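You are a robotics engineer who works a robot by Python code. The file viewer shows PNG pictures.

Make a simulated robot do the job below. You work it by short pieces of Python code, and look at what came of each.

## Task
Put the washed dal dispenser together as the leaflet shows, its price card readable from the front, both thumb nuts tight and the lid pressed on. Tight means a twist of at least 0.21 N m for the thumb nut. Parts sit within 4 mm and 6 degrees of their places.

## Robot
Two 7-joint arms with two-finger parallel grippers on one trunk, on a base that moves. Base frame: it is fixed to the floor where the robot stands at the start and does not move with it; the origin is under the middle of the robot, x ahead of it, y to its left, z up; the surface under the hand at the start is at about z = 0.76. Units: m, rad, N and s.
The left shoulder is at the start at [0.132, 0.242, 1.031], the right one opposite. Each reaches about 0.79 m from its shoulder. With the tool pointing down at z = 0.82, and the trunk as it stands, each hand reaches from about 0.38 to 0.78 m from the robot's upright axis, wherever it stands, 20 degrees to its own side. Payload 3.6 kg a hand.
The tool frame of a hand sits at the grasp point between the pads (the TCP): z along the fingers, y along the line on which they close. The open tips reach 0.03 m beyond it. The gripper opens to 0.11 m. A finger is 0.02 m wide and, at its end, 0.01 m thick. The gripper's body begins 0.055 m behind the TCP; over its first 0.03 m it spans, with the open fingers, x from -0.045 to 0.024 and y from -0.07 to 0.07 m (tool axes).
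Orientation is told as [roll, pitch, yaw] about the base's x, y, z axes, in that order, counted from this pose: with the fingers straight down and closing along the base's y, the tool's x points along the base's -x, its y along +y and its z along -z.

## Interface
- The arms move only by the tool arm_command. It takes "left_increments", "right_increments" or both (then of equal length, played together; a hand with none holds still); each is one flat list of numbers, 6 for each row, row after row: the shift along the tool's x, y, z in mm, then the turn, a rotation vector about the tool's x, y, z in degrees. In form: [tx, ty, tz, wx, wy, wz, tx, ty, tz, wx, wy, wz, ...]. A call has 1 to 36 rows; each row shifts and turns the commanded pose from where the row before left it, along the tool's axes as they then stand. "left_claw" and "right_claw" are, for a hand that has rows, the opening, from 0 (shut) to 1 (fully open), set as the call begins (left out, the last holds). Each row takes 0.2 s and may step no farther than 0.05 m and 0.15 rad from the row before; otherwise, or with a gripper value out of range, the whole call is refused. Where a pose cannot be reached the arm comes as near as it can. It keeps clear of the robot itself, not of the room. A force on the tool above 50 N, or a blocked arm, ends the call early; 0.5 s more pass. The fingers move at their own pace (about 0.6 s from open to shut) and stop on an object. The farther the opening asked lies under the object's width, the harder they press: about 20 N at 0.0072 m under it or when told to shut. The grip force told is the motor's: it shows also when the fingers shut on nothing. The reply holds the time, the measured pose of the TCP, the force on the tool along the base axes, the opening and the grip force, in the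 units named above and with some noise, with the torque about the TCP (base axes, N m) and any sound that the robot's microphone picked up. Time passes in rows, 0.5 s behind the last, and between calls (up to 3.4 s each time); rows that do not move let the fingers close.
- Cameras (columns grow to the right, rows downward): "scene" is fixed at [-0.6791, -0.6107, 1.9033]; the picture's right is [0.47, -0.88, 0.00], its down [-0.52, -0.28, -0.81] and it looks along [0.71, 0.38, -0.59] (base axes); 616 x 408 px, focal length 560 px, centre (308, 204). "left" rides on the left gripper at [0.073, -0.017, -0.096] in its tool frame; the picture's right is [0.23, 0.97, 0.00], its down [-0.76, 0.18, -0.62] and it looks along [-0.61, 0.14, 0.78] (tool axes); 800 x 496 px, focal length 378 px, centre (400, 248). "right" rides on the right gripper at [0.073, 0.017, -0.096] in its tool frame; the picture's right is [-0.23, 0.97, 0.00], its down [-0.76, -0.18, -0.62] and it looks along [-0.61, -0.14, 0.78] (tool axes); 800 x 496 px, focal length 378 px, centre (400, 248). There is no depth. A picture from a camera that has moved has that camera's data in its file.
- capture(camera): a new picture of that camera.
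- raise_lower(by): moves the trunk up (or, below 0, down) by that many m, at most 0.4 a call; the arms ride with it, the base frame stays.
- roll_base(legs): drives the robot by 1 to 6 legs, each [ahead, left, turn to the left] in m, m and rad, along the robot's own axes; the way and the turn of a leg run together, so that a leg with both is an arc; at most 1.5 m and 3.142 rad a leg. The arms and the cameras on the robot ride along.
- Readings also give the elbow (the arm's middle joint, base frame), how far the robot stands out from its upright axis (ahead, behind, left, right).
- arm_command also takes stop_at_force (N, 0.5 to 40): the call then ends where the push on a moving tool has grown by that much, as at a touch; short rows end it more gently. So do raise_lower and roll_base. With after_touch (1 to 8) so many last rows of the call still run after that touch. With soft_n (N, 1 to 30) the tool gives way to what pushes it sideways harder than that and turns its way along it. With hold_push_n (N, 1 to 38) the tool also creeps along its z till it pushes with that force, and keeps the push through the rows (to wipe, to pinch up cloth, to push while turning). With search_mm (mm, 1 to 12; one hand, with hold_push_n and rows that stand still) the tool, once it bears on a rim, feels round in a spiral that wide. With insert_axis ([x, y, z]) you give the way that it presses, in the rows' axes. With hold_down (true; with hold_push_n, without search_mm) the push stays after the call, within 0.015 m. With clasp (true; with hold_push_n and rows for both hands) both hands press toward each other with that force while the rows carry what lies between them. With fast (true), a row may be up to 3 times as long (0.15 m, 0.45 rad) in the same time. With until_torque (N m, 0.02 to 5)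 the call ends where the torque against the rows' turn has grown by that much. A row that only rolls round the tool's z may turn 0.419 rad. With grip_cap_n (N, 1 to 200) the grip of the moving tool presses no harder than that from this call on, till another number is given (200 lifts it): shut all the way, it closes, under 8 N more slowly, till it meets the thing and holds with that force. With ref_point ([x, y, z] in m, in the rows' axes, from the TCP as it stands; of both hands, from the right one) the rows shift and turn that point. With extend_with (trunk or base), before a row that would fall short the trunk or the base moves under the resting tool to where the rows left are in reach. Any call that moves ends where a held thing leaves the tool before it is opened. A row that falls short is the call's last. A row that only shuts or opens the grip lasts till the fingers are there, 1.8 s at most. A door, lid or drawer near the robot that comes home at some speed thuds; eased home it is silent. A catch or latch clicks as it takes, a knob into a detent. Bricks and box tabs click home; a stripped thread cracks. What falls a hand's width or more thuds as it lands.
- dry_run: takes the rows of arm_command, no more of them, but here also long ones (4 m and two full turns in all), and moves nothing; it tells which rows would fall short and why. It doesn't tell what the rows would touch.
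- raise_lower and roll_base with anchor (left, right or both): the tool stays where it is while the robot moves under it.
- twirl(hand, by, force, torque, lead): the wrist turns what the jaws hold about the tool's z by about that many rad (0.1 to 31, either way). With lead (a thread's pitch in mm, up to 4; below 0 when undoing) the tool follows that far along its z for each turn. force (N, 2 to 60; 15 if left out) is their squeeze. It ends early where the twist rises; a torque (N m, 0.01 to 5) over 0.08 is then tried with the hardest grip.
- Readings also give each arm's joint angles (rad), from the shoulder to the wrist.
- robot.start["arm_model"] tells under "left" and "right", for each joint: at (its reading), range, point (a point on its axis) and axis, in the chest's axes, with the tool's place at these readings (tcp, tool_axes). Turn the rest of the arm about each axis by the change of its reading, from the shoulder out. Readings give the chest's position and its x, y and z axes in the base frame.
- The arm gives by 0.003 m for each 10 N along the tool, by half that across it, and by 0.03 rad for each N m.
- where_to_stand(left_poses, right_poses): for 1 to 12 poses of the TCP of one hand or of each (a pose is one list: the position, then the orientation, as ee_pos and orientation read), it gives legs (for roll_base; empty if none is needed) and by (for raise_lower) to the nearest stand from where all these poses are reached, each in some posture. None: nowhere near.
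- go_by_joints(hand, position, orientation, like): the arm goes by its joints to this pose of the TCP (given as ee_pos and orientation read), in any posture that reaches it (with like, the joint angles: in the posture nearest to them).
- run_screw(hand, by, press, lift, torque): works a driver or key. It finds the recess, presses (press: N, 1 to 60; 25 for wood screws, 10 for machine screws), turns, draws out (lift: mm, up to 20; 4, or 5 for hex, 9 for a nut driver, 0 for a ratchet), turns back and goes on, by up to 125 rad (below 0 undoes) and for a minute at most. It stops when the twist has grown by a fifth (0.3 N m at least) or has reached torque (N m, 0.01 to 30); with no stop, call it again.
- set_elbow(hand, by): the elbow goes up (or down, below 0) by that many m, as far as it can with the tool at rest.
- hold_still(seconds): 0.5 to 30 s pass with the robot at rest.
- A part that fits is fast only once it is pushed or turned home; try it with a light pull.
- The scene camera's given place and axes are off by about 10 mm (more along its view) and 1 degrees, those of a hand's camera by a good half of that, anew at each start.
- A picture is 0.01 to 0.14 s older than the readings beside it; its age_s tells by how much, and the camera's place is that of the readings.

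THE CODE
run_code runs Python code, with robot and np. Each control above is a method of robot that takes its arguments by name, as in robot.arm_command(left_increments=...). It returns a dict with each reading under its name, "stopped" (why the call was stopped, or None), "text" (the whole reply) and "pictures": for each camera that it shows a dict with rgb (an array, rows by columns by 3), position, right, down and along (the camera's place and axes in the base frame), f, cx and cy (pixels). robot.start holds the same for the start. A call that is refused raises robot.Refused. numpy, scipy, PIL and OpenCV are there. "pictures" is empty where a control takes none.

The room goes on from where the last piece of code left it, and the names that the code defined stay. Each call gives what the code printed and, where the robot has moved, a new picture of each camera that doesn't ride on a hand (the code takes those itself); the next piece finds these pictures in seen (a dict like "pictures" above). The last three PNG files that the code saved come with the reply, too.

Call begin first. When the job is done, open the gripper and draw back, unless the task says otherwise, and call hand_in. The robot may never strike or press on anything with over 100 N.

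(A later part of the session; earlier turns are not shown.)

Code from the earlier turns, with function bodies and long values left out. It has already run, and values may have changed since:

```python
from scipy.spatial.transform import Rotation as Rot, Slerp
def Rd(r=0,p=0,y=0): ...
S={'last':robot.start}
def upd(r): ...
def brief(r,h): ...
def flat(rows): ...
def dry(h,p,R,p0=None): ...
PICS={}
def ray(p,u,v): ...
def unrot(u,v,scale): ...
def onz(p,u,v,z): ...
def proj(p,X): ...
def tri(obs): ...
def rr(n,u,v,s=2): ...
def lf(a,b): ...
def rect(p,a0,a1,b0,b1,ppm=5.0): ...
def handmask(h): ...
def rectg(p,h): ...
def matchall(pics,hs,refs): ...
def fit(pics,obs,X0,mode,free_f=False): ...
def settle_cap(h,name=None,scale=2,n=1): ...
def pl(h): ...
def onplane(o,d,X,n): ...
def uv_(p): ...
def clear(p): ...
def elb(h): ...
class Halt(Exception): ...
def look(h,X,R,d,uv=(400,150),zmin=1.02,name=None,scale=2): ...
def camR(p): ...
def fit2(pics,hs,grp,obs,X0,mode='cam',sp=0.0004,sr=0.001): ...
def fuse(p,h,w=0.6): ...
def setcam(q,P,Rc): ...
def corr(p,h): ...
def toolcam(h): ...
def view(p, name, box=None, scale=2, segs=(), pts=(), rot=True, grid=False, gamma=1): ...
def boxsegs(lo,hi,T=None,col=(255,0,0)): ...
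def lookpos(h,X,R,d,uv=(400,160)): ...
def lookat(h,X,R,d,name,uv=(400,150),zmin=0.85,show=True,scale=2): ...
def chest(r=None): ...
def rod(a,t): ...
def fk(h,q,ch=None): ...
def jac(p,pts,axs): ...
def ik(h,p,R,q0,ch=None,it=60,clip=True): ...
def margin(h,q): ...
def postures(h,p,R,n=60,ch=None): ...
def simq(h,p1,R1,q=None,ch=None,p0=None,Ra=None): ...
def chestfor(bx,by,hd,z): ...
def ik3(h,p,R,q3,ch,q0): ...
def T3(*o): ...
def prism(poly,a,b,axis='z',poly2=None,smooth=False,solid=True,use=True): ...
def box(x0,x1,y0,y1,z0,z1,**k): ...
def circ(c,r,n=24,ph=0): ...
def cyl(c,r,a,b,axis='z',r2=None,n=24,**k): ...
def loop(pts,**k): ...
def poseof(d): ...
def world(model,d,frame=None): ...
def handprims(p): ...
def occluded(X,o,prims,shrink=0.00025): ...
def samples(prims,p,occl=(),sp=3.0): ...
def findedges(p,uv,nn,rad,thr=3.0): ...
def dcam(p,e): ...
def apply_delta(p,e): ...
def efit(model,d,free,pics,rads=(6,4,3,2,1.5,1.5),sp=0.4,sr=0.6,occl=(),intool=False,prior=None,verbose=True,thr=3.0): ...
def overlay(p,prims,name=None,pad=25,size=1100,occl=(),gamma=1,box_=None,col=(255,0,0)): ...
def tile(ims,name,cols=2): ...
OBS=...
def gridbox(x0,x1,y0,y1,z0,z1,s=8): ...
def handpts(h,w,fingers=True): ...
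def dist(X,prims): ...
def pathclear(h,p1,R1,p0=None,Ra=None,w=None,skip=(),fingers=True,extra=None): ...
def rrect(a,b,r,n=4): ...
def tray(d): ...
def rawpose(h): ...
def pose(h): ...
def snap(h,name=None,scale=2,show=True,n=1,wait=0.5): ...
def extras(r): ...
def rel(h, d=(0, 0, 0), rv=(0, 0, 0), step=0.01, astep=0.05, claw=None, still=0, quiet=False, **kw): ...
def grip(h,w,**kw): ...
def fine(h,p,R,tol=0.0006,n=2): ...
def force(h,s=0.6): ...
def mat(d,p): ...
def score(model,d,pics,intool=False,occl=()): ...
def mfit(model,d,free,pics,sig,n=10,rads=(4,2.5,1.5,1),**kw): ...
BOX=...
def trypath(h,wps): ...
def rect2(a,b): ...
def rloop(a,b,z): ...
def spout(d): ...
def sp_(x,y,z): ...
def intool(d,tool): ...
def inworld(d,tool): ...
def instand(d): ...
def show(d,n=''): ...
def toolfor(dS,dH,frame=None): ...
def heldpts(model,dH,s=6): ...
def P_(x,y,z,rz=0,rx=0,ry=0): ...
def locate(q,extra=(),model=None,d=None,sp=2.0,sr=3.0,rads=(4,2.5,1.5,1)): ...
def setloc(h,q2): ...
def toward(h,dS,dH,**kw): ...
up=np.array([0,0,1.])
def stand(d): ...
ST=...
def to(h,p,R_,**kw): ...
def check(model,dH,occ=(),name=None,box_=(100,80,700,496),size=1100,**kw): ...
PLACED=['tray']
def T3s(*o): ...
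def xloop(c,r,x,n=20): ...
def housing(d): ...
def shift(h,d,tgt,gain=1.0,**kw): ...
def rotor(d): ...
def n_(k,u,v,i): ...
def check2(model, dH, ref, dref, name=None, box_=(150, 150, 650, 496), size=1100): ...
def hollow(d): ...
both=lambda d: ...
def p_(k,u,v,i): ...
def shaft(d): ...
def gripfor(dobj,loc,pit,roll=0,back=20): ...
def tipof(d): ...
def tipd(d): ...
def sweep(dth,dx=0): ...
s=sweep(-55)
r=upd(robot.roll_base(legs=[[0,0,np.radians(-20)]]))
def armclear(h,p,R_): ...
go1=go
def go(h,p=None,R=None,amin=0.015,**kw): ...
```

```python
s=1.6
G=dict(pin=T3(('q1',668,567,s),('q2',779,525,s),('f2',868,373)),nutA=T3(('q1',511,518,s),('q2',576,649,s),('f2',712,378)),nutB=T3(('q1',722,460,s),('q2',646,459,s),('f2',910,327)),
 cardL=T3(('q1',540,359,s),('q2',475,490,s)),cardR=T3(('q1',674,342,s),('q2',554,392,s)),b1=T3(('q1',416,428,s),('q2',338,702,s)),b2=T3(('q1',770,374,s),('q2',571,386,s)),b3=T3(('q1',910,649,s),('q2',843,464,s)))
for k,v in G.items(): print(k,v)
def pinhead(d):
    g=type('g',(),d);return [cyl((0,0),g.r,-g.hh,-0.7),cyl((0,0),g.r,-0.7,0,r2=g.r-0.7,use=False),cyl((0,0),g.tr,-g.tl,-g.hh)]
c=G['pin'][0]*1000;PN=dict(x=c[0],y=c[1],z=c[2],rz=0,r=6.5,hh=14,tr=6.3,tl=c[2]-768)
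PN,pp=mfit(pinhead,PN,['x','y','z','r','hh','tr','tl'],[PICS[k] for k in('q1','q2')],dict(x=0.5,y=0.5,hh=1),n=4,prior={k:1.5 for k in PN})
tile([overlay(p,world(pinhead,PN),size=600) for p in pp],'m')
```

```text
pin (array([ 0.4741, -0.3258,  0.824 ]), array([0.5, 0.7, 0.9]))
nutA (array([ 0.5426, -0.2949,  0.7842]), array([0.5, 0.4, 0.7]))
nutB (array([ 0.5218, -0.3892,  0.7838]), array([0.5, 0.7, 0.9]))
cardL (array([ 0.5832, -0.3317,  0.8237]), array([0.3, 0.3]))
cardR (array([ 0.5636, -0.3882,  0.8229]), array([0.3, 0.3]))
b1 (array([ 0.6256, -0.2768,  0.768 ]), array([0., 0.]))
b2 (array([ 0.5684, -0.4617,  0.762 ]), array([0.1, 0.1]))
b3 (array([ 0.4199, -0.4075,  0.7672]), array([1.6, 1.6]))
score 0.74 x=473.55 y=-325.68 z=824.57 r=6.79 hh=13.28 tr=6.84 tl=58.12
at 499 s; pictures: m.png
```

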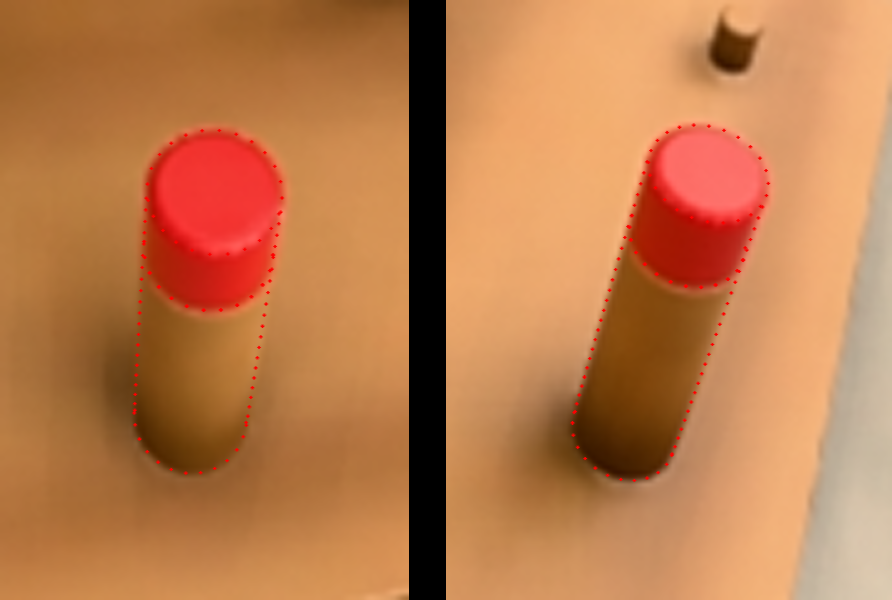

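```python
OBS['board']=world(lambda d:[box(-78,78,-98,98,0,7),box(45,58,-33,33,0,64)],dict(x=523,y=-343,z=761,rz=-18.5))+world(lambda d:[cyl((0,0),15,-16,0)],dict(x=542.6,y=-294.9,z=784,rz=0))+world(lambda d:[cyl((0,0),15,-16,0)],dict(x=521.8,y=-389.2,z=784,rz=0))
OBS['pin']=world(pinhead,PN)
Rg=Rd(0,0,-55);pg=mat(PN,(0,0,19))
go('left',pg+[0,0,0.06],Rg,claw=0.04/0.11)
go('left',pg+[0,0,0.022],Rg,minc=5)
def servo(h,model,dobj,pg,off,tol=0.6,n=4,name=None,**kw):
    for i in range(n):
        q=snap(h,n=2);q2=locate(q,model=model,d=dobj,**dict(dict(sp=1.5,sr=0.8,rads=(5,3,1.5,1)),**kw));setloc(h,q2)
        e=(pg+off-q2['tool'][0])*1000;print('  err',e.round(2))
        if np.abs(e[:2]).max()<tol and abs(e[2])<1.5: break
        rel(h,e/1000*[0.9,0.9,1],step=0.004,quiet=True,still=1)
    if name: overlay(q2,world(model,dobj),name,size=700,pad=50)
    return q2,e
q2,e=servo('left',pinhead,PN,pg,np.array([0,0,0.018]),name='m')
```

```text
left t 501.4 pos [0.4726, -0.3242, 0.9026] rpy [ -0.1  -0.1 -55.1] F [0.2, -0.1, -0.6] T [-0.05, 0.01, -0.01] w 0.0393 gf 0.0 stopped: None
   elbow [ 0.5427 -0.0643  1.2017] 0.335 q [1.518, 0.36, -1.881, 1.384, 1.897, -1.41, 1.386]
left t 502.1 pos [0.4733, -0.3256, 0.8675] rpy [  0.5   0.1 -55. ] F [-0.2, -0.4, 0.1] T [-0.02, 0.0, 0.01] w 0.0393 gf 0.0 stopped: None
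   elbow [ 0.5338 -0.067   1.1795] 0.343 q [1.442, 0.321, -1.887, 1.292, 1.843, -1.365, 1.339]
locate: shift [-0.3 -0.6 -0.9] turn [-0. -0. -0.] score 0.62
  err [ 0.04  1.14 -5.03]
locate: shift [ 0.1 -0.1 -0.6] turn [-0. -0. -0.] score 0.63
  err [-0.04 -0.61 -0.21]
locate: shift [ 0.1 -0.1 -0.6] turn [-0. -0.  0.] score 0.63
  err [-0.15 -0.31  0.25]
at 505 s; pictures: scene, m.png
```

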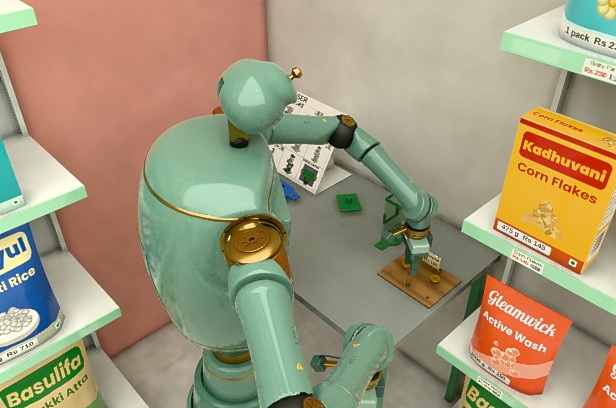

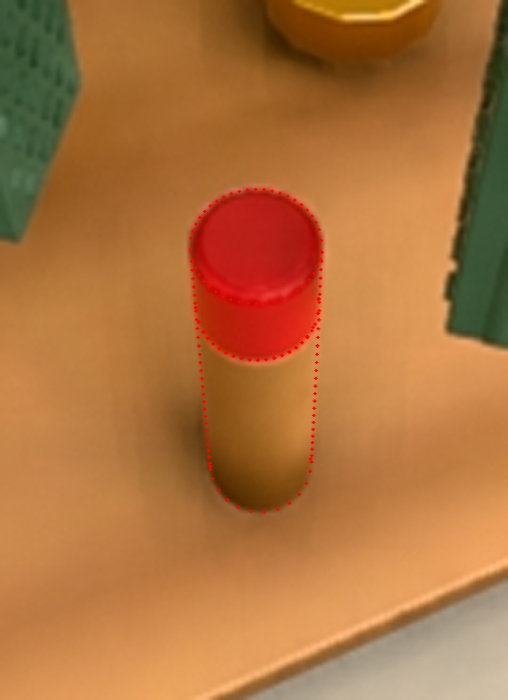

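```python
r=rel('left',-up*0.0177,step=0.003,stop_at_force=3);assert not r['stopped']
q=snap('left',n=2);q2=locate(q,model=pinhead,d=PN,sp=1.0,sr=0.8);PH=intool(PN,q2['tool']);show(PH)
assert 18<PH['z']<21
r=grip('left',0.004);print(force('left'))
r=rel('left',up*0.06,step=0.004,stop_at_force=5)
q=snap('left','r1',n=3,show=False);view(q,'m',(300,180,520,480),3.3)
```

```text
left t 506.5 pos [0.4742, -0.3237, 0.8453] rpy [  0.5  -0.1 -55.1] F [0.7, 0.2, -0.1] T [0.04, 0.03, 0.0] w 0.0393 gf 0.1 stopped: None
locate: shift [ 0.1  0.3 -1. ] turn [ 0. -0.  0.] score 0.61
 x=-0.38 y=-0.89 z=18.71 rx=179.72 ry=-0.48 rz=124.95
left t 508.0 pos [0.4741, -0.3237, 0.8453] rpy [  0.5  -0.1 -55.1] F [0.3, 0.1, 0.7] T [-0.05, -0.01, 0.01] w 0.0127 gf 19.5 stopped: None
[-0.06 -0.47  0.15]
left t 512.0 pos [0.472, -0.3243, 0.9044] rpy [  0.6   0.1 -55.1] F [0.1, 0.9, 0.3] T [-0.02, 0.02, -0.02] w 0.0127 gf 19.1 stopped: None
at 512 s; pictures: scene, m.png
```

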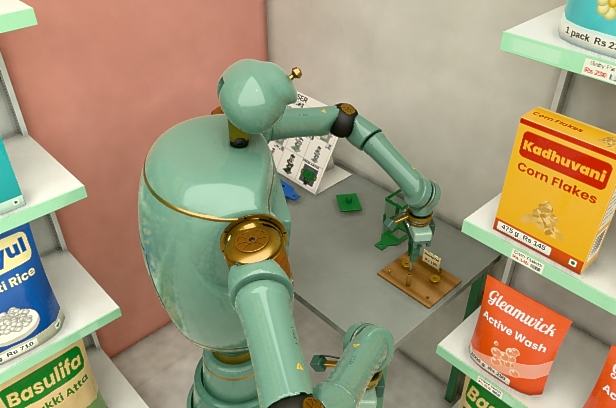

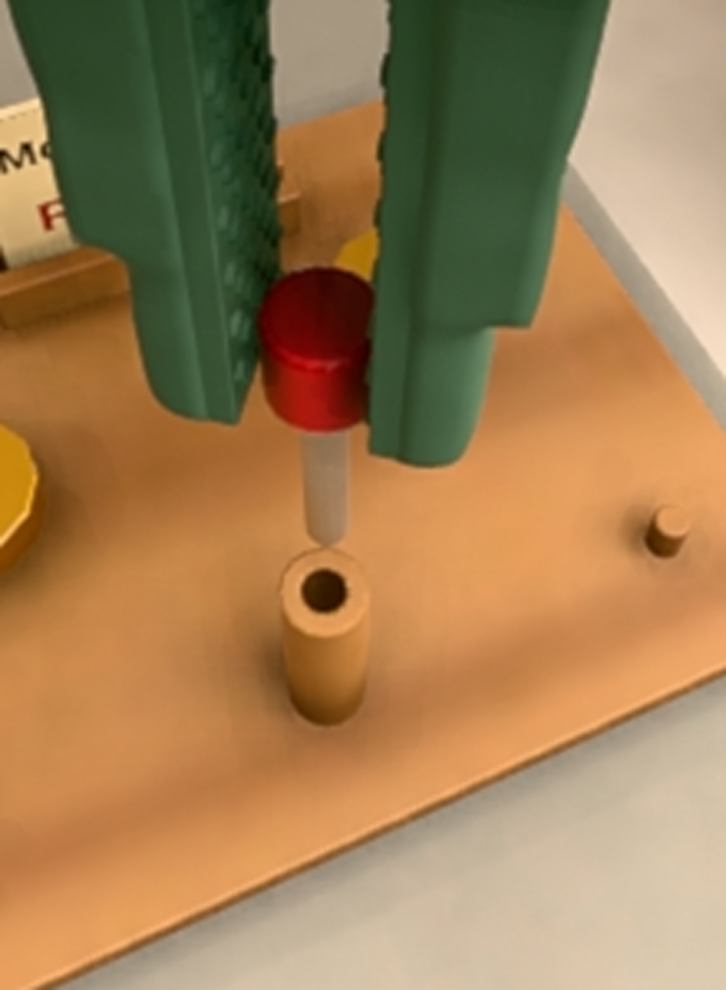

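```python
def pin(d):
    g=type('g',(),d);return [cyl((0,0),g.r,-g.hh,-0.7),cyl((0,0),g.sr,-g.sl+5,-g.hh),cyl((0,0),1.5,-g.sl,-g.sl+5,r2=g.sr)]
PH.update(y=-0.45,rx=180,rz=180,ry=0.0,sr=3,sl=55,x=-0.4,z=18.9)
PH,_=mfit(pin,PH,['x','y','z','rx','sr','sl'],[PICS['r1']],dict(sl=2),n=5,intool=True,prior=dict(x=0.5,y=0.5,z=0.5,rx=1,sr=0.5,sl=3))
overlay(PICS['r1'],world(pin,PH,PICS['r1']['tool']),'m',size=500)
OBS['pin']=OBS['pin'][2:]
go('left',[0.52,-0.17,1.07],Rd(0,0,-60))
def turn(deg_to,xy=(0.069,-0.001)):
    b=S['last']['robot x, y, heading'];dth=deg_to-np.degrees(b[2]);s=sweep(dth);print(s)
    assert min(s['right'][1],s['left'][1])>0.05 and min(s['right'][0],s['left'][0])>0.085 and min(s['right'][2],s['left'][2])>0.04
    r=upd(robot.roll_base(legs=[[0,0,float(np.radians(dth))]]));extras(r);print(r['robot x, y, heading'],r['stopped'],pose('left')[0],elb('left'),elb('right'))
    assert not r['stopped']
turn(-8)
```

```text
score 0.55 x=-0.01 y=-0.08 z=19.00 rx=179.46 sr=2.83 sl=56.82
left t 515.4 pos [0.5223, -0.1676, 1.0682] rpy [ -0.3   0.2 -59.8] F [-0.5, 0.2, -0.1] T [0.01, -0.01, -0.02] w 0.0127 gf 19.2 stopped: None
   elbow [0.5983 0.1081 1.2998] 0.337 q [1.93, 0.946, -1.887, 2.035, 2.189, -1.695, 1.414]
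{'left': (np.float64(0.25), np.float64(0.221), np.float64(0.142)), 'right': (np.float64(0.16), np.float64(0.12), np.float64(0.117))}
[0.0678, 0.0001, -0.142] None [0.5168 0.1802 1.067 ] (array([0.3857, 0.4377, 1.3016]), np.float64(0.30253433014080255)) (array([ 0.0473, -0.5612,  1.2325]), np.float64(0.3219733519883334))
at 518 s; pictures: scene, m.png
```

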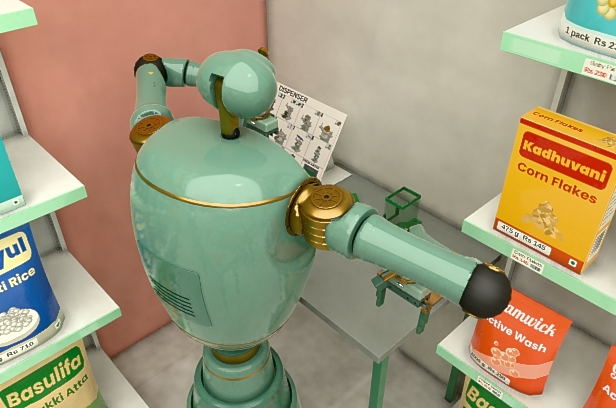

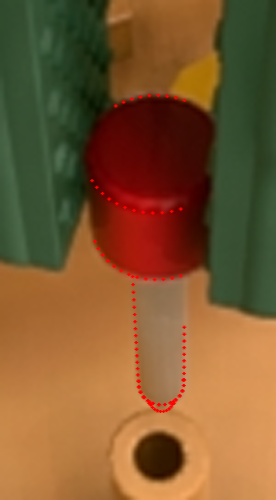

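```python
PH.update(sl=56);hp=heldpts(pin,PH)
go('left',*toolfor(P_(ST['hx']-20,ST['hy']-40,275),PH),held=hp,quiet=True)
go('left',*toolfor(P_(ST['hx'],ST['hy'],228),PH),held=hp)
def check3(model,dH,name=None,box_=(150,150,650,496),size=1100,extra=(),sp=1.5,sr=2.5):
    q=snap('left',n=2);held=world(model,dH,q['tool'])
    q2=locate(q,held+OBS['tray']+OBS['spout']+OBS['shaft']+list(extra),model=REF,d=ST,sp=sp,sr=sr)
    d=instand(inworld(dH,q2['tool']));show(d,'seen');setloc('left',q2)
    if name: overlay(q2,world(REF,ST)+world(model,dH,q2['tool']),name,size=size,box_=box_,occl=extra)
    return d,q2
REF=both
def ptip(d): t=mat(d,(0,0,-56))*1000;return dict(x=t[0],y=t[1],z=t[2])
d,q2=check3(pin,PH)
for i in range(4):
    shift('left',ptip(d),(ST['hx'],ST['hy'],160),0.85);d,q2=check3(pin,PH,name='m',box_=(300,230,520,450),size=900);t=ptip(d);print(t)
    if max(abs(t['x']-ST['hx']),abs(t['y']-ST['hy']))<0.5: break
```

```text
left t 521.8 pos [0.5674, 0.4413, 1.0083] rpy [  0.7  -0.1 -14.1] F [-0.4, 0.7, -0.5] T [0.0, 0.03, 0.02] w 0.0127 gf 18.6 stopped: None
   elbow [0.2902 0.512  1.2553] 0.22 q [1.751, 1.353, -1.85, 1.581, 2.068, -1.644, 0.618]
locate: shift [1.1 0.7 0.4] turn [-0.01  0.14  0.  ] score 0.47
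seen x=-45.08 y=-9.27 z=230.22 rx=0.17 ry=-0.00 rz=0.13
locate: shift [ 0.  -0.1  0.1] turn [-0.05  0.14 -0.01] score 0.46
seen x=-45.10 y=-10.12 z=216.27 rx=0.14 ry=-0.01 rz=0.16
{'x': np.float64(-45.09133495922017), 'y': np.float64(-9.989119629843215), 'z': np.float64(160.2734660528714)}
locate: shift [ 0.2 -0.1  0.1] turn [-0.03  0.1   0.04] score 0.46
seen x=-45.64 y=-8.93 z=215.64 rx=0.13 ry=-0.06 rz=0.17
{'x': np.float64(-45.57445755208893), 'y': np.float64(-8.80303606484681), 'z': np.float64(159.6396506710185)}
at 525 s; pictures: scene, m.png
```

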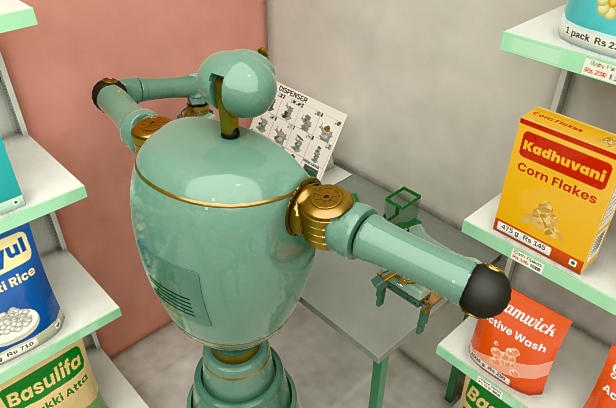

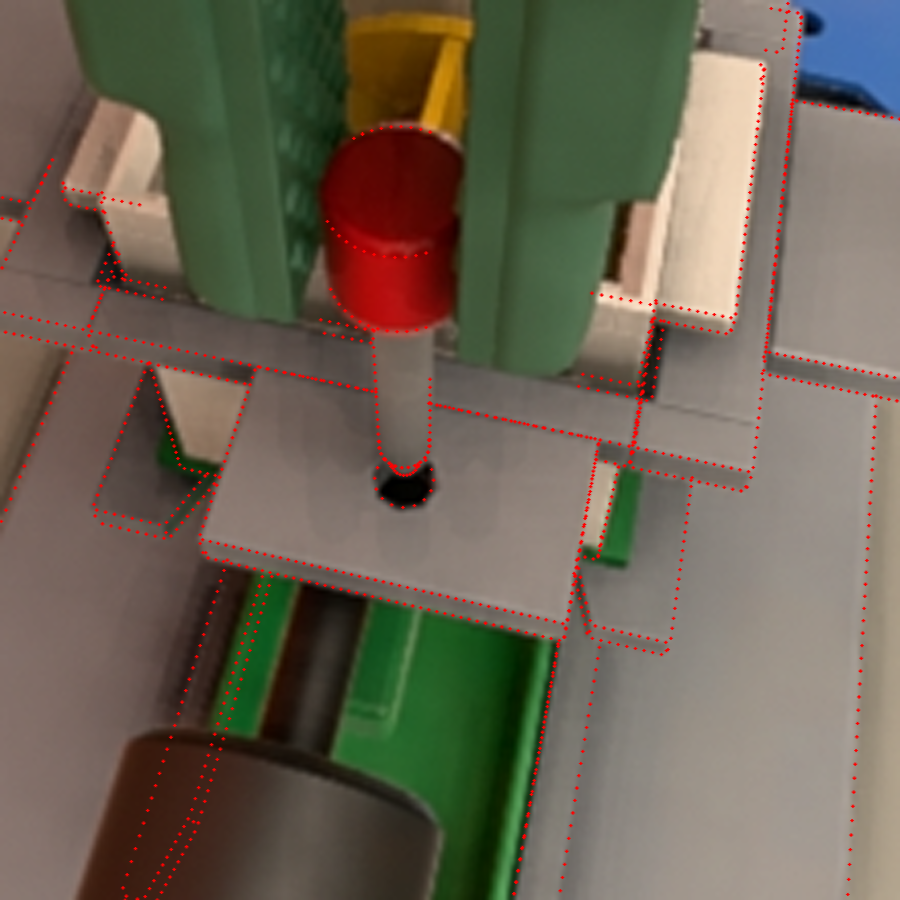

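```python
r=rel('left',-up*0.015,step=0.0015,stop_at_force=2.5);assert not r['stopped']
d,q2=check3(pin,PH);shift('left',d,(ST['hx'],ST['hy'],None),0.7)
r=rel('left',-up*0.027,step=0.002,stop_at_force=2.5);assert not r['stopped']
d,q2=check3(pin,PH)
r=rel('left',-up*0.008,step=0.0008,stop_at_force=2.5)
d,q2=check3(pin,PH,name='m',box_=(280,200,540,450),size=800)
```

```text
left t 527.9 pos [0.5679, 0.4423, 0.9817] rpy [  0.6  -0.2 -14. ] F [1.1, -2.4, 0.1] T [-0.19, 0.02, -0.02] w 0.0127 gf 19.2 stopped: stopped in row 11 (left hand): the force on the tool changed by as much as was asked; the commanded pose now lies on the row's line, as far along as the tool got
   | stopped in row 11 (left hand): the force on the tool changed by as much as was asked; the commanded pose now lies on the row's line, as far along as the tool got
Traceback (most recent call last):
  File "code97", line 2, in <module>
    r=rel('left',-up*0.015,step=0.0015,stop_at_force=2.5);assert not r['stopped']
                                                                 ^^^^^^^^^^^^^^^^
AssertionError
at 528 s; pictures: scene
```

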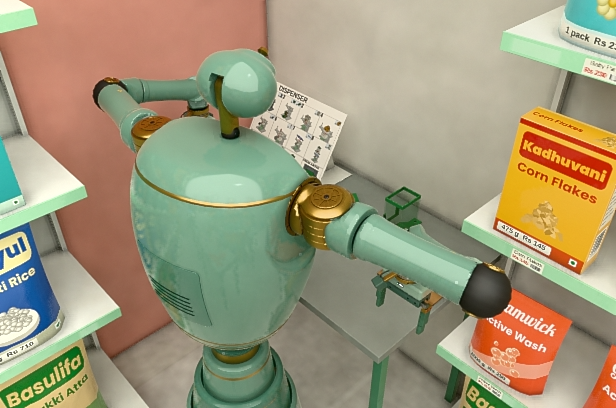

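```python
def ease(h,f0=np.array([0,0,0.]),tol=0.7,n=5,k=0.00025,mx=0.0006):
    for i in range(n):
        f=force(h)-f0;f[2]=0
        if np.linalg.norm(f)<tol: break
        d=f*k;d*=min(1,mx/np.linalg.norm(d));rel(h,d,quiet=True,still=1)
    print('ease',i,f.round(2))
ease('left');d,q2=check3(pin,PH)
for i in range(6):
    togo=d['z']-(155.8+13.3)
    r=rel('left',-up*min(togo+3,20)/1000,step=0.0015 if togo>12 else 0.0008,stop_at_force=2.5)
    ease('left');d,q2=check3(pin,PH,name='m',box_=(280,200,540,450),size=800)
    if d['z']<170.6: break
    assert r['left_force'][2]<1.5 or not r['stopped']
```

```text
ease 4 [-0.13 -0.11  0.  ]
locate: shift [-0.6  0.4 -0.2] turn [0.   0.15 0.02] score 0.45
seen x=-46.01 y=-8.80 z=203.61 rx=0.12 ry=0.01 rz=0.17
left t 536.5 pos [0.5669, 0.4417, 0.9624] rpy [  0.7  -0.2 -14.1] F [-0.3, -0.1, 0.0] T [0.01, -0.01, -0.02] w 0.0127 gf 19.9 stopped: None
ease 0 [ 0.59 -0.3   0.  ]
locate: shift [ 0.1  0.  -0.6] turn [-0.01  0.21  0.01] score 0.46
seen x=-46.17 y=-9.09 z=183.31 rx=0.13 ry=-0.07 rz=0.15
left t 540.8 pos [0.567, 0.4418, 0.9486] rpy [  0.7  -0.2 -14.1] F [0.0, 1.1, 1.7] T [0.0, 0.03, -0.05] w 0.0127 gf 19.1 stopped: stopped in row 12 (left hand): the force on the tool changed by as much as was asked; the commanded pose now lies on the row's line, as far along as the tool got
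   | stopped in row 12 (left hand): the force on the tool changed by as much as was asked; the commanded pose now lies on the row's line, as far along as the tool got
ease 0 [0.25 0.18 0.  ]
locate: shift [1.  1.  0.1] turn [0.04 0.21 0.02] score 0.46
seen x=-45.91 y=-8.98 z=169.34 rx=0.12 ry=0.09 rz=0.13
at 542 s; pictures: scene, m.png
```

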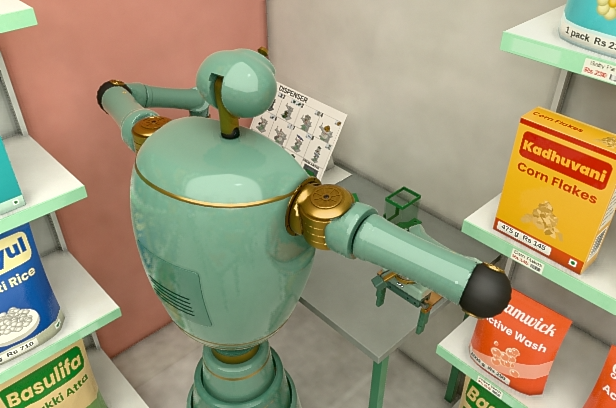

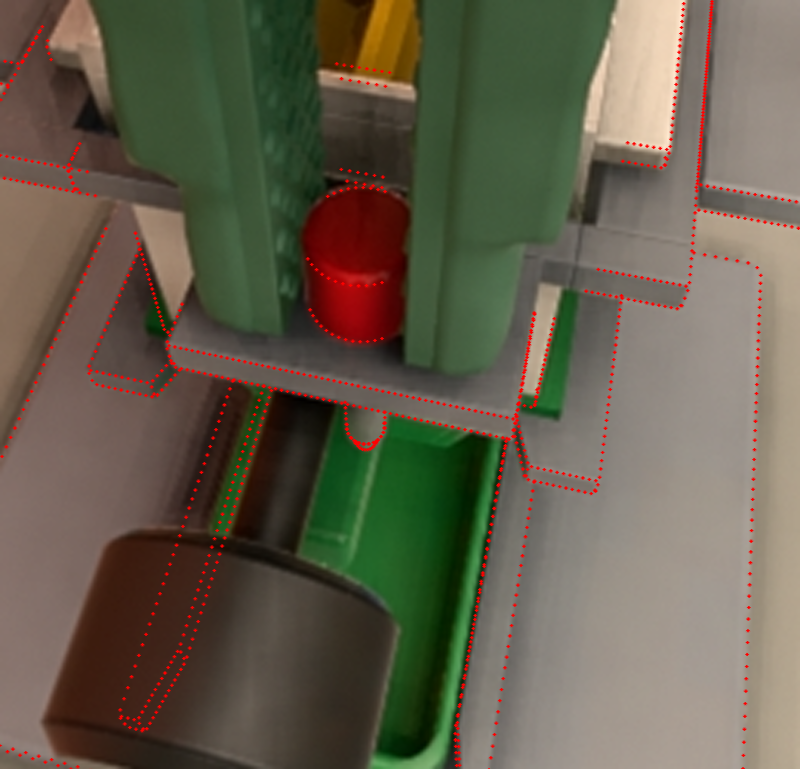

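```python
grip('left',0.03)
r=rel('left',up*0.075,step=0.01)
PNW=inworld(dict(PH,x=ST['hx'],y=ST['hy'],z=169.2,rx=0,ry=0,rz=0),poseof(ST));OBS['tube']=OBS['pin'];OBS['pin']=world(pin,PNW);PLACED.append('pin')
go('left',[0.62,0.27,1.03],Rd(0,0,-20),claw=1,quiet=True)
lookat('left',[0.725,0.245,0.775],Rd(0,-8,-22),0.24,'s1',uv=(400,150),zmin=0.86,scale=1.6)
lookat('left',[0.725,0.245,0.775],Rd(0,-28,-10),0.22,'s2',uv=(400,130),zmin=0.85,scale=1.6)
```

```text
left t 542.8 pos [0.5675, 0.4415, 0.9477] rpy [  0.7  -0.1 -14.1] F [-0.5, -0.3, 0.0] T [0.03, -0.02, 0.03] w 0.0297 gf 0.1 stopped: None
left t 544.9 pos [0.5654, 0.4441, 1.0257] rpy [  0.7  -0.1 -14.1] F [-0.6, -0.1, 0.0] T [0.03, 0.02, 0.01] w 0.0297 gf 0.1 stopped: None
left t 548.6 pos [0.6882, 0.2552, 0.8975] rpy [ -0.2  -7.7 -22.1] F [0.8, 0.3, -0.3] T [-0.01, -0.01, 0.02] w 0.1101 gf 0.1 stopped: None
   elbow [0.4245 0.3812 1.1947] 0.336 q [1.436, 0.731, -1.775, 1.127, 1.885, -1.23, 0.522]
left t 550.4 pos [0.6683, 0.2571, 0.8755] rpy [ -0.1 -28.1 -10. ] F [0.1, -0.5, -0.8] T [0.02, 0.0, 0.02] w 0.1101 gf 0.0 stopped: None
   elbow [0.3854 0.4319 1.1838] 0.282 q [1.337, 0.92, -1.798, 1.503, 1.175, -0.834, 1.114]
at 551 s; pictures: scene, s1.png, s2.png
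```

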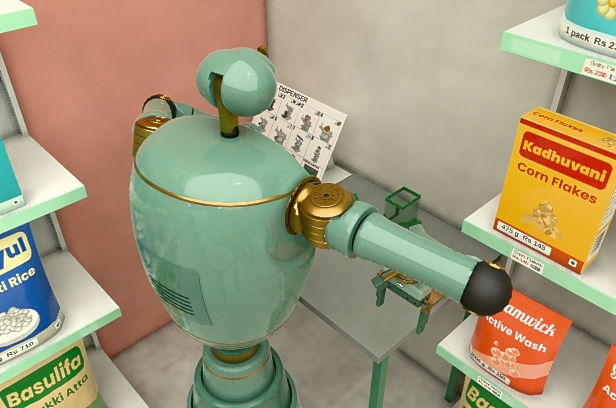

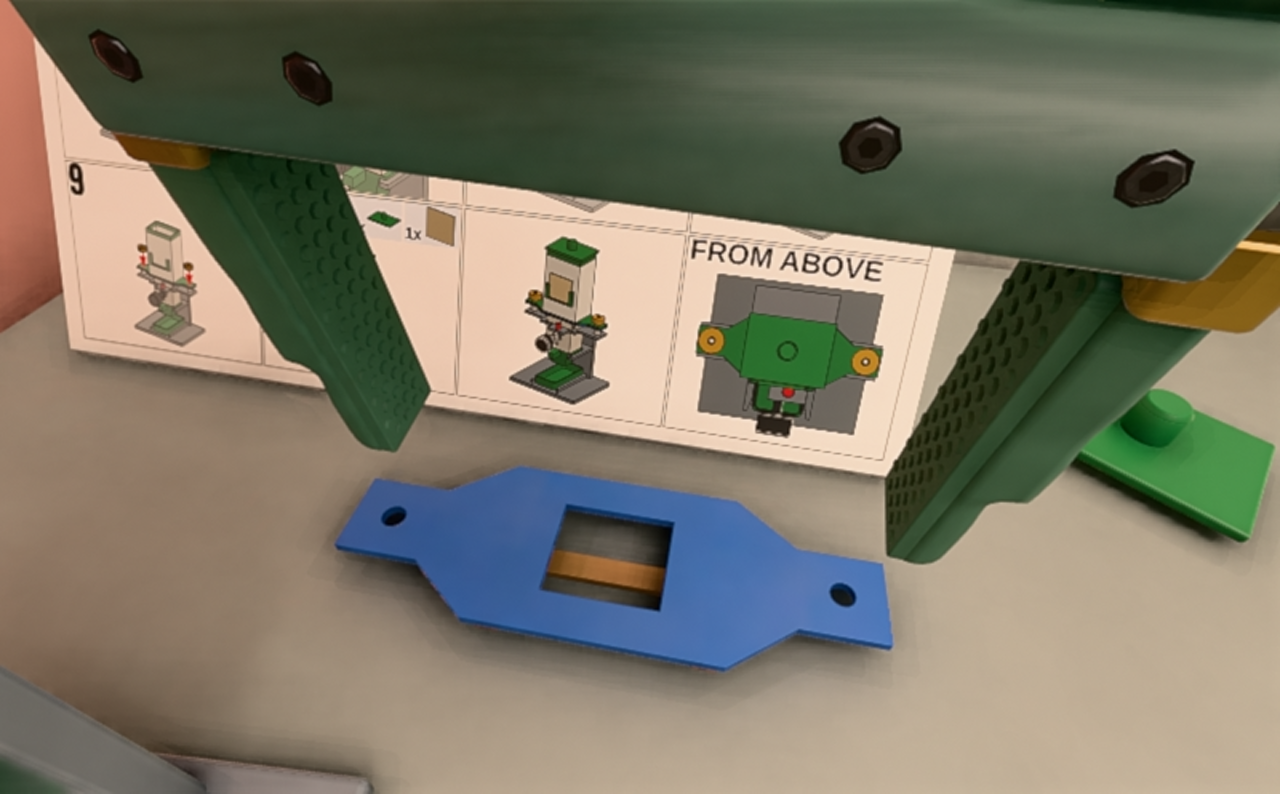

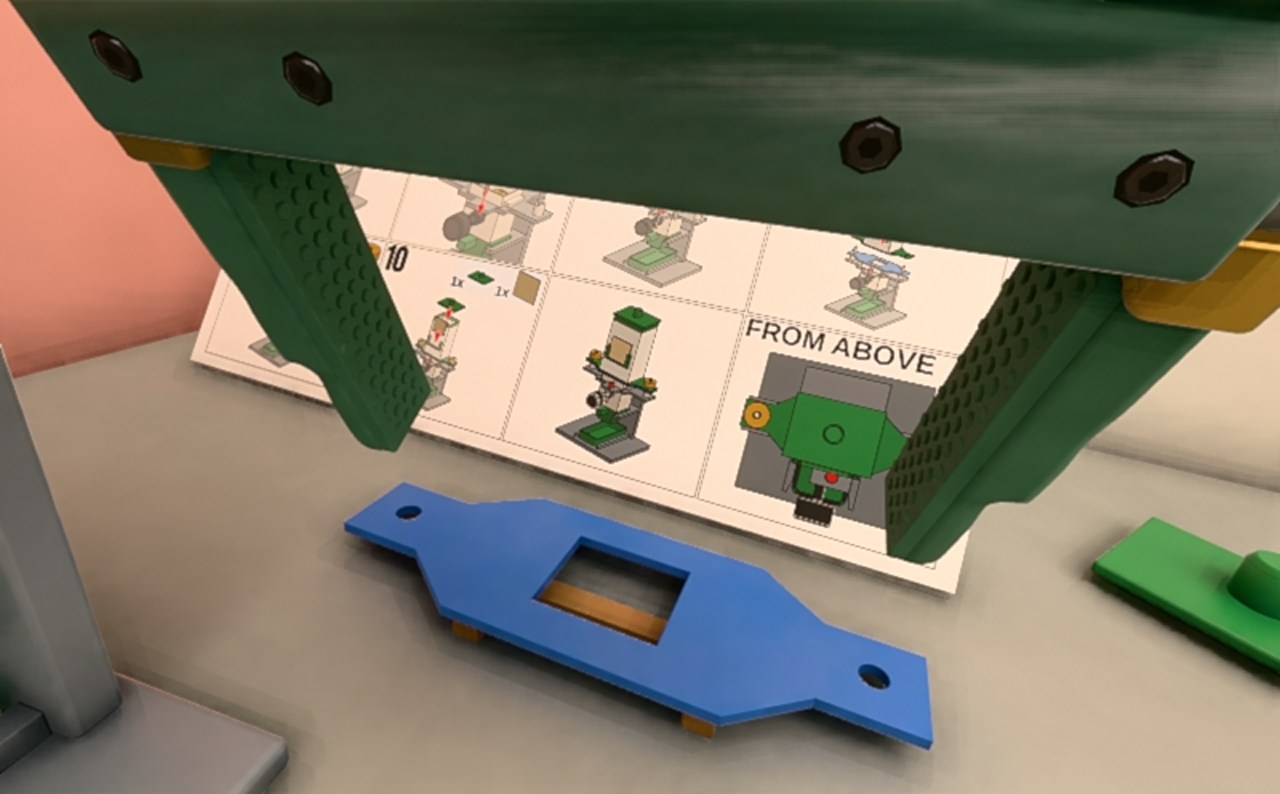

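```python
s=1.6
G=dict(hL=T3(('s1',394,516,s),('s2',408,512,s),('e1',477,259)),hR=T3(('s1',843,594,s),('s2',874,676,s),('e1',856,288)),
 bBL=T3(('s1',521,466,s),('s2',543,499,s)),bBR=T3(('s1',737,501,s),('s2',763,569,s)),bFR=T3(('s1',724,665,s),('s2',722,717,s)),
 wBL=T3(('s1',567,505,s),('s2',582,537,s)),wBR=T3(('s1',673,522,s),('s2',689,572,s)),wFR=T3(('s1',660,611,s),('s2',657,645,s)),wFL=T3(('s1',541,589,s),('s2',533,598,s)),
 eBR=T3(('s1',882,563,s),('s2',926,658,s)),eFR=T3(('s1',892,646,s),('s2',933,742,s)),nFR=T3(('s1',799,630,s),('s2',815,700,s)))
c=(G['hL'][0]+G['hR'][0])/2;dy=G['hL'][0]-G['hR'][0];yw=np.arctan2(-dy[0],dy[1]);Rz=Rot.from_euler('z',yw).as_matrix();print(c,np.degrees(yw))
for k,v in G.items(): print(k,(Rz.T@(v[0]-c)*1000).round(1),v[1])
def zloop(pts,z): return loop([(x,y,z) for x,y in pts])
def outline(g):
    q=[(g.a,g.b),(g.ea,g.nb),(g.ea,g.eb),(-g.ea,g.eb),(-g.ea,g.nb),(-g.a,g.b)];return q+[(-x,-y) for x,y in q]
def plate(g,z0,z1):
    o=[prism([(g.a,g.b),(g.ea,g.nb),(-g.ea,g.nb),(-g.a,g.b),(-g.a,-g.b),(-g.ea,-g.nb),(g.ea,-g.nb),(g.a,-g.b)],z0,z1,use=False),box(-g.ea,g.ea,-g.eb,g.eb,z0,z1,use=False),zloop(outline(g),z1),zloop(outline(g),z0)]
    return o+[zloop(circ((0,s*g.hy),g.hr,16),z1) for s in(1,-1)]
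def gasket(d):
    g=type('g',(),d);return plate(g,-g.t,0)+[zloop([(g.w0,-g.wb),(g.w1,-g.wb),(g.w1,g.wb),(g.w0,g.wb)],0)]
GK=dict(x=c[0]*1000,y=c[1]*1000,z=c[2]*1000,rz=np.degrees(yw),a=34.5,b=45,ea=16.5,nb=69,eb=101,hy=86.2,hr=4.8,t=3,w0=-20,w1=20,wb=21)
ks=('s1','s2','e1','b4','b1')
tile([overlay(PICS[k],world(gasket,GK),size=800) for k in ks[:2]],'m',2)
```

```text
[0.7244 0.2548 0.7771] -18.428156910674275
hL [-0.  85.5  0.7] [0.7 1.3 0.6]
hR [ -0.  -85.5  -0.7] [0.4 0.9 0.5]
bBL [35.6 46.9 -2.4] [1.2 1.2]
bBR [ 35.9 -45.6  -3.2] [0.6 0.6]
bFR [-30.9 -45.3  -5.5] [0.3 0.3]
wBL [20.1 22.2 -2.4] [0.6 0.6]
wBR [ 20.1 -20.9  -2.2] [0.7 0.7]
wFR [-18.  -21.2  -1.6] [0.6 0.6]
wFL [-18.1  22.   -0.8] [0.7 0.7]
eBR [  18.1 -102.4   -4. ] [0.4 0.4]
eFR [ -14.8 -101.9   -3.5] [0.3 0.3]
nFR [-15.1 -69.8  -3.5] [0.7 0.7]
at 551 s; pictures: m.png
```

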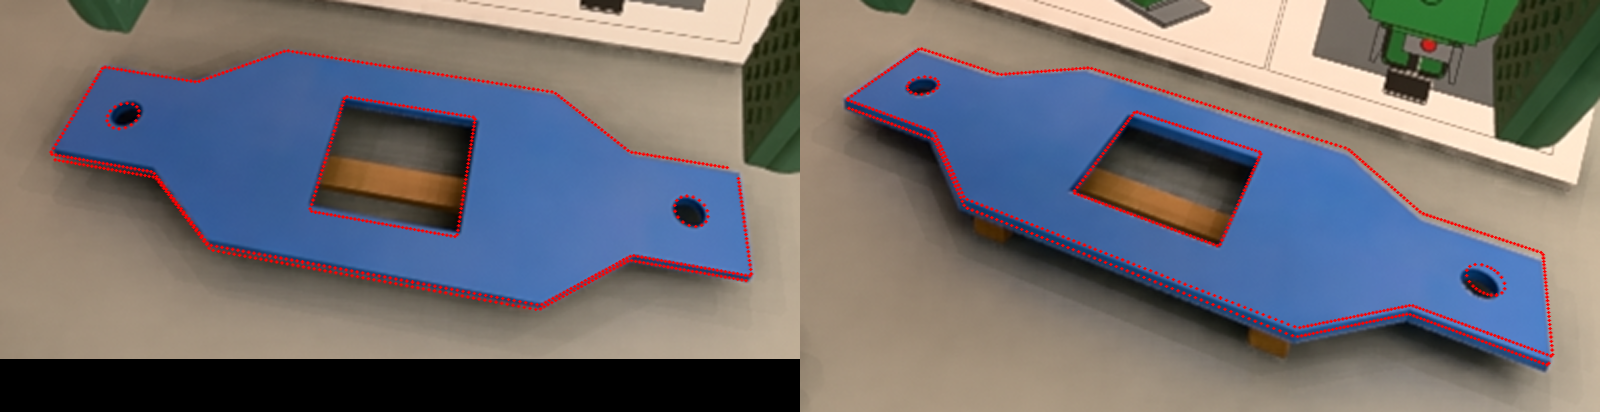

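```python
GK.update(z=GK['z']-2,x=GK['x']+1,a=33.5,wb=21.5,w0=-19,w1=19)
GK,pp=mfit(gasket,GK,[k for k in GK],[PICS[k] for k in ks],dict(x=0.7,z=0.7,a=0.5),n=3,rads=(3,2,1.5,1),prior={k:1.5 for k in GK},sp=0.6)
tile([overlay(p,world(gasket,GK),size=800) for p in pp[:2]],'m',2)
OBS['gasket']=world(gasket,GK)
for dy_ in(90,-90):
    Rg=Rd(0,0,GK['rz']+dy_);pg=mat(GK,(0,0,30-8));GH=intool(GK,(pg,Rg));print(dy_,dry('left',pg,Rg)[:150])
    print({k:v for k,v in pathclear('left',pg,Rg,pg+[0,0,0.06],Rg,w=0.08).items() if v[0]<40})
    trypath('left',[([0.68,0.24,0.95],Rg),(pg,Rg),([0.66,0.25,1.02],Rg),toolfor(P_(0,0,215),GH),toolfor(P_(0,0,175),GH)])
    print({k:v for k,v in pathclear('left',*toolfor(P_(0,0,175.3),GH),*toolfor(P_(0,0,215),GH),w=0.076).items() if v[0]<40})
```

```text
score 0.87 x=725.38 y=255.09 z=775.92 rz=-18.87 a=34.00 b=46.13 ea=15.99 nb=70.28 eb=102.15 hy=86.33 hr=4.45 t=0.02 w0=-18.75 w1=19.04 wb=21.93
90 left hand would fall short: row 10, 11 (row 10: the arm is stretched; short by 0.006 m and 0.087 rad; the last pose is in reach with the trunk moved b
{'table': (7.9, [-10.0, 40.0, 30.0]), 'leaflet': (12.1, [-10.0, -50.0, 30.0]), 'gasket': (6.0, [0.0, -40.0, 30.0])}
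[0.68 0.24 0.95] ok True min clear 0.284 margin 0.73 elbow [0.433 0.368 1.22 ] [ 1.54  0.69 -1.76  1.12  2.05 -1.53  2.27]
[0.725 0.255 0.798] ok False min clear 0.358 margin 0.19 elbow [0.435 0.219 1.12 ] [ 1.17  0.37 -1.49  0.43  1.84 -1.34  1.83]
[0.66 0.25 1.02] ok True min clear 0.326 margin 0.53 elbow [0.415 0.403 1.231] [ 1.55  0.81 -1.54  1.33  2.08 -1.82  2.47]
[0.614 0.439 0.997] ok True min clear 0.239 margin 0.56 elbow [0.332 0.488 1.229] [ 1.44  1.19 -1.49  1.32  2.05 -1.72  2.12]
[0.614 0.439 0.957] ok True min clear 0.237 margin 0.84 elbow [0.336 0.483 1.215] [ 1.36  1.16 -1.5   1.28  1.99 -1.6   2.06]
{'stand': (11.5, [-10.0, 38.0, 30.0]), 'housing': (10.2, [10.0, -38.0, 30.0]), 'rotor': (15.5, [10.0, -38.0, 30.0]), 'shaft': (28.4, [0.0, 38.0, 30.0]), 'pin': (-1.2, [5.0, 43.0, 30.0])}
-90 left hand would fall short: row 11, 12, 13 (row 11: the arm is stretched; short by 0.003 m and 0.052 rad; the last pose is in reach with the trunk mov
{'table': (7.9, [-10.0, 40.0, 30.0]), 'leaflet': (12.1, [10.0, 50.0, 30.0]), 'gasket': (6.0, [-10.0, 40.0, 30.0])}
[0.68 0.24 0.95] ok True min clear 0.283 margin 0.73 elbow [0.433 0.368 1.221] [ 1.54  0.69 -1.77  1.12  2.05 -1.53 -0.87]
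[0.725 0.255 0.798] ok False min clear 0.358 margin 0.20 elbow [0.435 0.219 1.119] [ 1.18  0.37 -1.51  0.43  1.86 -1.33 -1.32]
[0.66 0.25 1.02] ok True min clear 0.326 margin 0.61 elbow [0.415 0.403 1.234] [ 1.56  0.81 -1.56  1.33  2.08 -1.8  -0.68]
[0.614 0.439 0.997] ok True min clear 0.240 margin 0.79 elbow [0.332 0.488 1.231] [ 1.46  1.19 -1.51  1.32  2.05 -1.71 -1.02]
[0.614 0.439 0.957] ok True min clear 0.238 margin 0.84 elbow [0.336 0.483 1.217] [ 1.38  1.16 -1.53  1.28  2.   -1.59 -1.09]
{'stand': (11.5, [-10.0, 38.0, 30.0]), 'housing': (10.2, [-10.0, 38.0, 30.0]), 'rotor': (15.5, [-10.0, 38.0, 30.0]), 'shaft': (28.4, [0.0, -38.0, 30.0]), 'pin': (-1.2, [-10.0, -43.0, 30.0])}
at 551 s; pictures: scene, m.png
```

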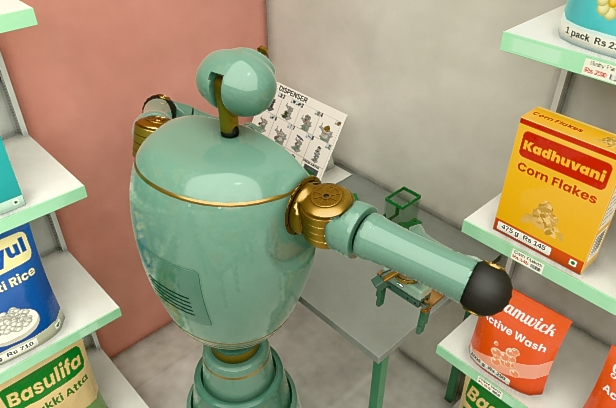

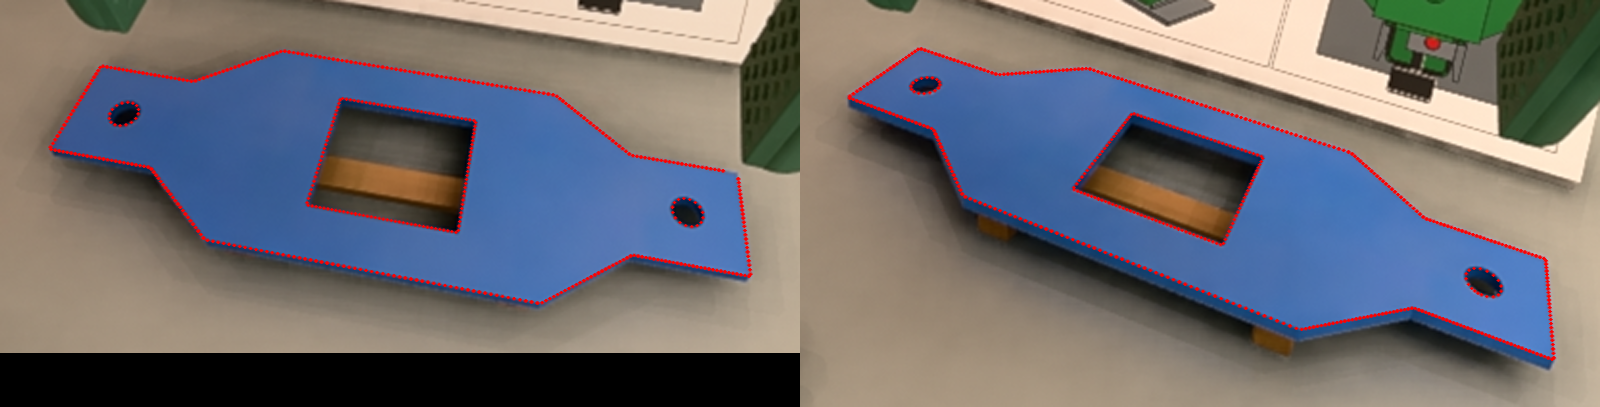

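```python
GK['t']=3;OBS['gasket']=world(gasket,GK)
def ing(X): t,R_=poseof(GK);return (R_.T@(X-t)*1000).round(1)
print('rest',[ing(onz(PICS['s2'],*unrot(u,v,1.6),0.7615)) for u,v in((453,632),(474,641),(683,727),(712,738))])
print('leaflet foot',[ing(onz(PICS['s2'],*unrot(u,v,1.6),0.7615)) for u,v in((191,361),(952,597))])
go('left',[0.68,0.25,0.96],Rd(0,0,-50),quiet=True)
print('right hand',pose('right')[0])
r=upd(robot.raise_lower(by=-0.07,anchor='left'));brief(r,'left');extras(r);print(r['chest position'],pose('right')[0],elb('left'),elb('right'))
Rg=Rd(0,0,GK['rz']-90);pg=mat(GK,(0,27,30-7));GH=intool(GK,(pg,Rg))
print(dry('left',pg,Rg)[:200]);print({k:v for k,v in pathclear('left',pg,Rg,pg+[0,0,0.08],Rg,w=0.08).items() if v[0]<40})
trypath('left',[(pg+[-0.02,0,0.14],Rg),(pg,Rg),([0.67,0.26,1.02],Rg),toolfor(P_(0,0,215),GH),toolfor(P_(0,0,175),GH)])
```

```text
rest [array([-31.1,  44.7, -14.4]), array([-31.2,  36.5, -14.4]), array([-31.3, -35.7, -14.4]), array([-31.1, -44.4, -14.4])]
leaflet foot [array([ 73.9, 309.4, -14.4]), array([  71.4, -118.6,  -14.4])]
right hand [ 0.2313 -0.3769  0.9272]
left t 555.3 pos [0.6791, 0.2498, 0.9618] rpy [  0.3  -0.3 -49.9] F [0.0, -0.3, 0.1] T [0.0, -0.03, 0.04] w 0.1101 gf 0.0 stopped: None
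[0.1202, -0.0079, 1.1898] [ 0.2318 -0.3772  0.8529] (array([0.4357, 0.4033, 1.2015]), np.float64(0.3192914310596412)) (array([ 0.0678, -0.5634,  1.1783]), np.float64(0.2838272468747948))
every row is in reach
{'stand': (32.7, [40.0, -70.0, -85.0]), 'table': (8.9, [-10.0, 40.0, 30.0]), 'leaflet': (12.3, [10.0, 50.0, 30.0]), 'gasket': (6.0, [-10.0, 40.0, 30.0])}
[0.714 0.281 0.939] ok True min clear 0.322 margin 0.70 elbow [0.446 0.383 1.166] [ 1.64  0.75 -1.64  1.07  2.11 -1.73 -0.9 ]
[0.734 0.281 0.799] ok True min clear 0.341 margin 0.44 elbow [0.463 0.298 1.088] [ 1.37  0.45 -1.59  0.48  1.99 -1.44 -1.31]
[0.67 0.26 1.02] ok True min clear 0.312 margin 0.61 elbow [0.425 0.414 1.208] [ 1.82  0.87 -1.67  1.39  2.26 -1.91 -0.62]
[0.621 0.465 0.998] ok True min clear 0.219 margin 0.61 elbow [0.333 0.498 1.191] [ 1.76  1.27 -1.63  1.35  2.2  -1.89 -1.  ]
[0.621 0.465 0.958] ok True min clear 0.216 margin 0.70 elbow [0.335 0.497 1.18 ] [ 1.68  1.27 -1.65  1.34  2.13 -1.76 -1.06]
at 555 s; pictures: scene
```

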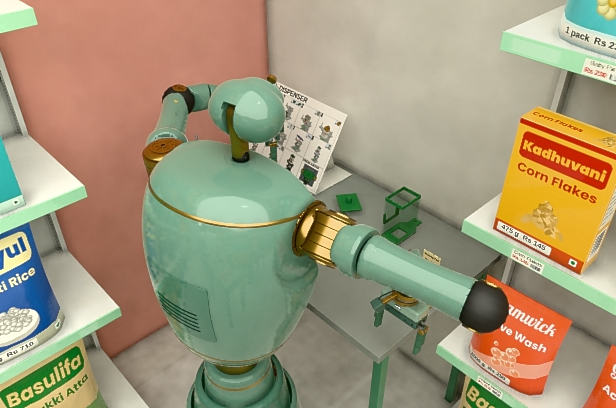

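```python
go('left',pg+[-0.015,0,0.15],Rg,claw=0.082/0.11)
go('left',pg+[0,0,0.03],Rg)
q2,e=servo('left',gasket,GK,pg,np.array([0,0,0.02]),name='m',sr=1.5)
print(np.degrees(Rot.from_matrix(Rg@q2['tool'][1].T).as_rotvec()))
```

```text
left t 558.8 pos [0.7201, 0.2818, 0.9471] rpy [  -0.1    0.  -109. ] F [-0.8, 0.5, 0.4] T [-0.03, 0.0, 0.04] w 0.082 gf 0.1 stopped: None
   elbow [0.4462 0.3793 1.167 ] 0.339 q [1.635, 0.73, -1.593, 1.025, 2.112, -1.778, -0.909]
left t 560.3 pos [0.732, 0.2795, 0.8299] rpy [  -0.1   -0.1 -109. ] F [-0.7, 0.8, 0.7] T [0.0, -0.02, 0.03] w 0.082 gf 0.0 stopped: None
   elbow [0.4609 0.3315 1.1047] 0.372 q [1.433, 0.564, -1.592, 0.705, 1.99, -1.518, -1.169]
locate: shift [ 0.5  0.5 -0.4] turn [-0.02  0.02 -0.02] score 0.74
  err [  0.75   1.94 -10.09]
locate: shift [ 0.8  0.9 -0.4] turn [-0.04  0.03  0.02] score 0.74
  err [-0.92  0.87  0.55]
locate: shift [ 1.2  0.8 -0.9] turn [-0.04  0.03  0.02] score 0.72
  err [-0.3  -0.04 -0.15]
[ 0.0237 -0.1581  0.0776]
at 563 s; pictures: scene, m.png
```

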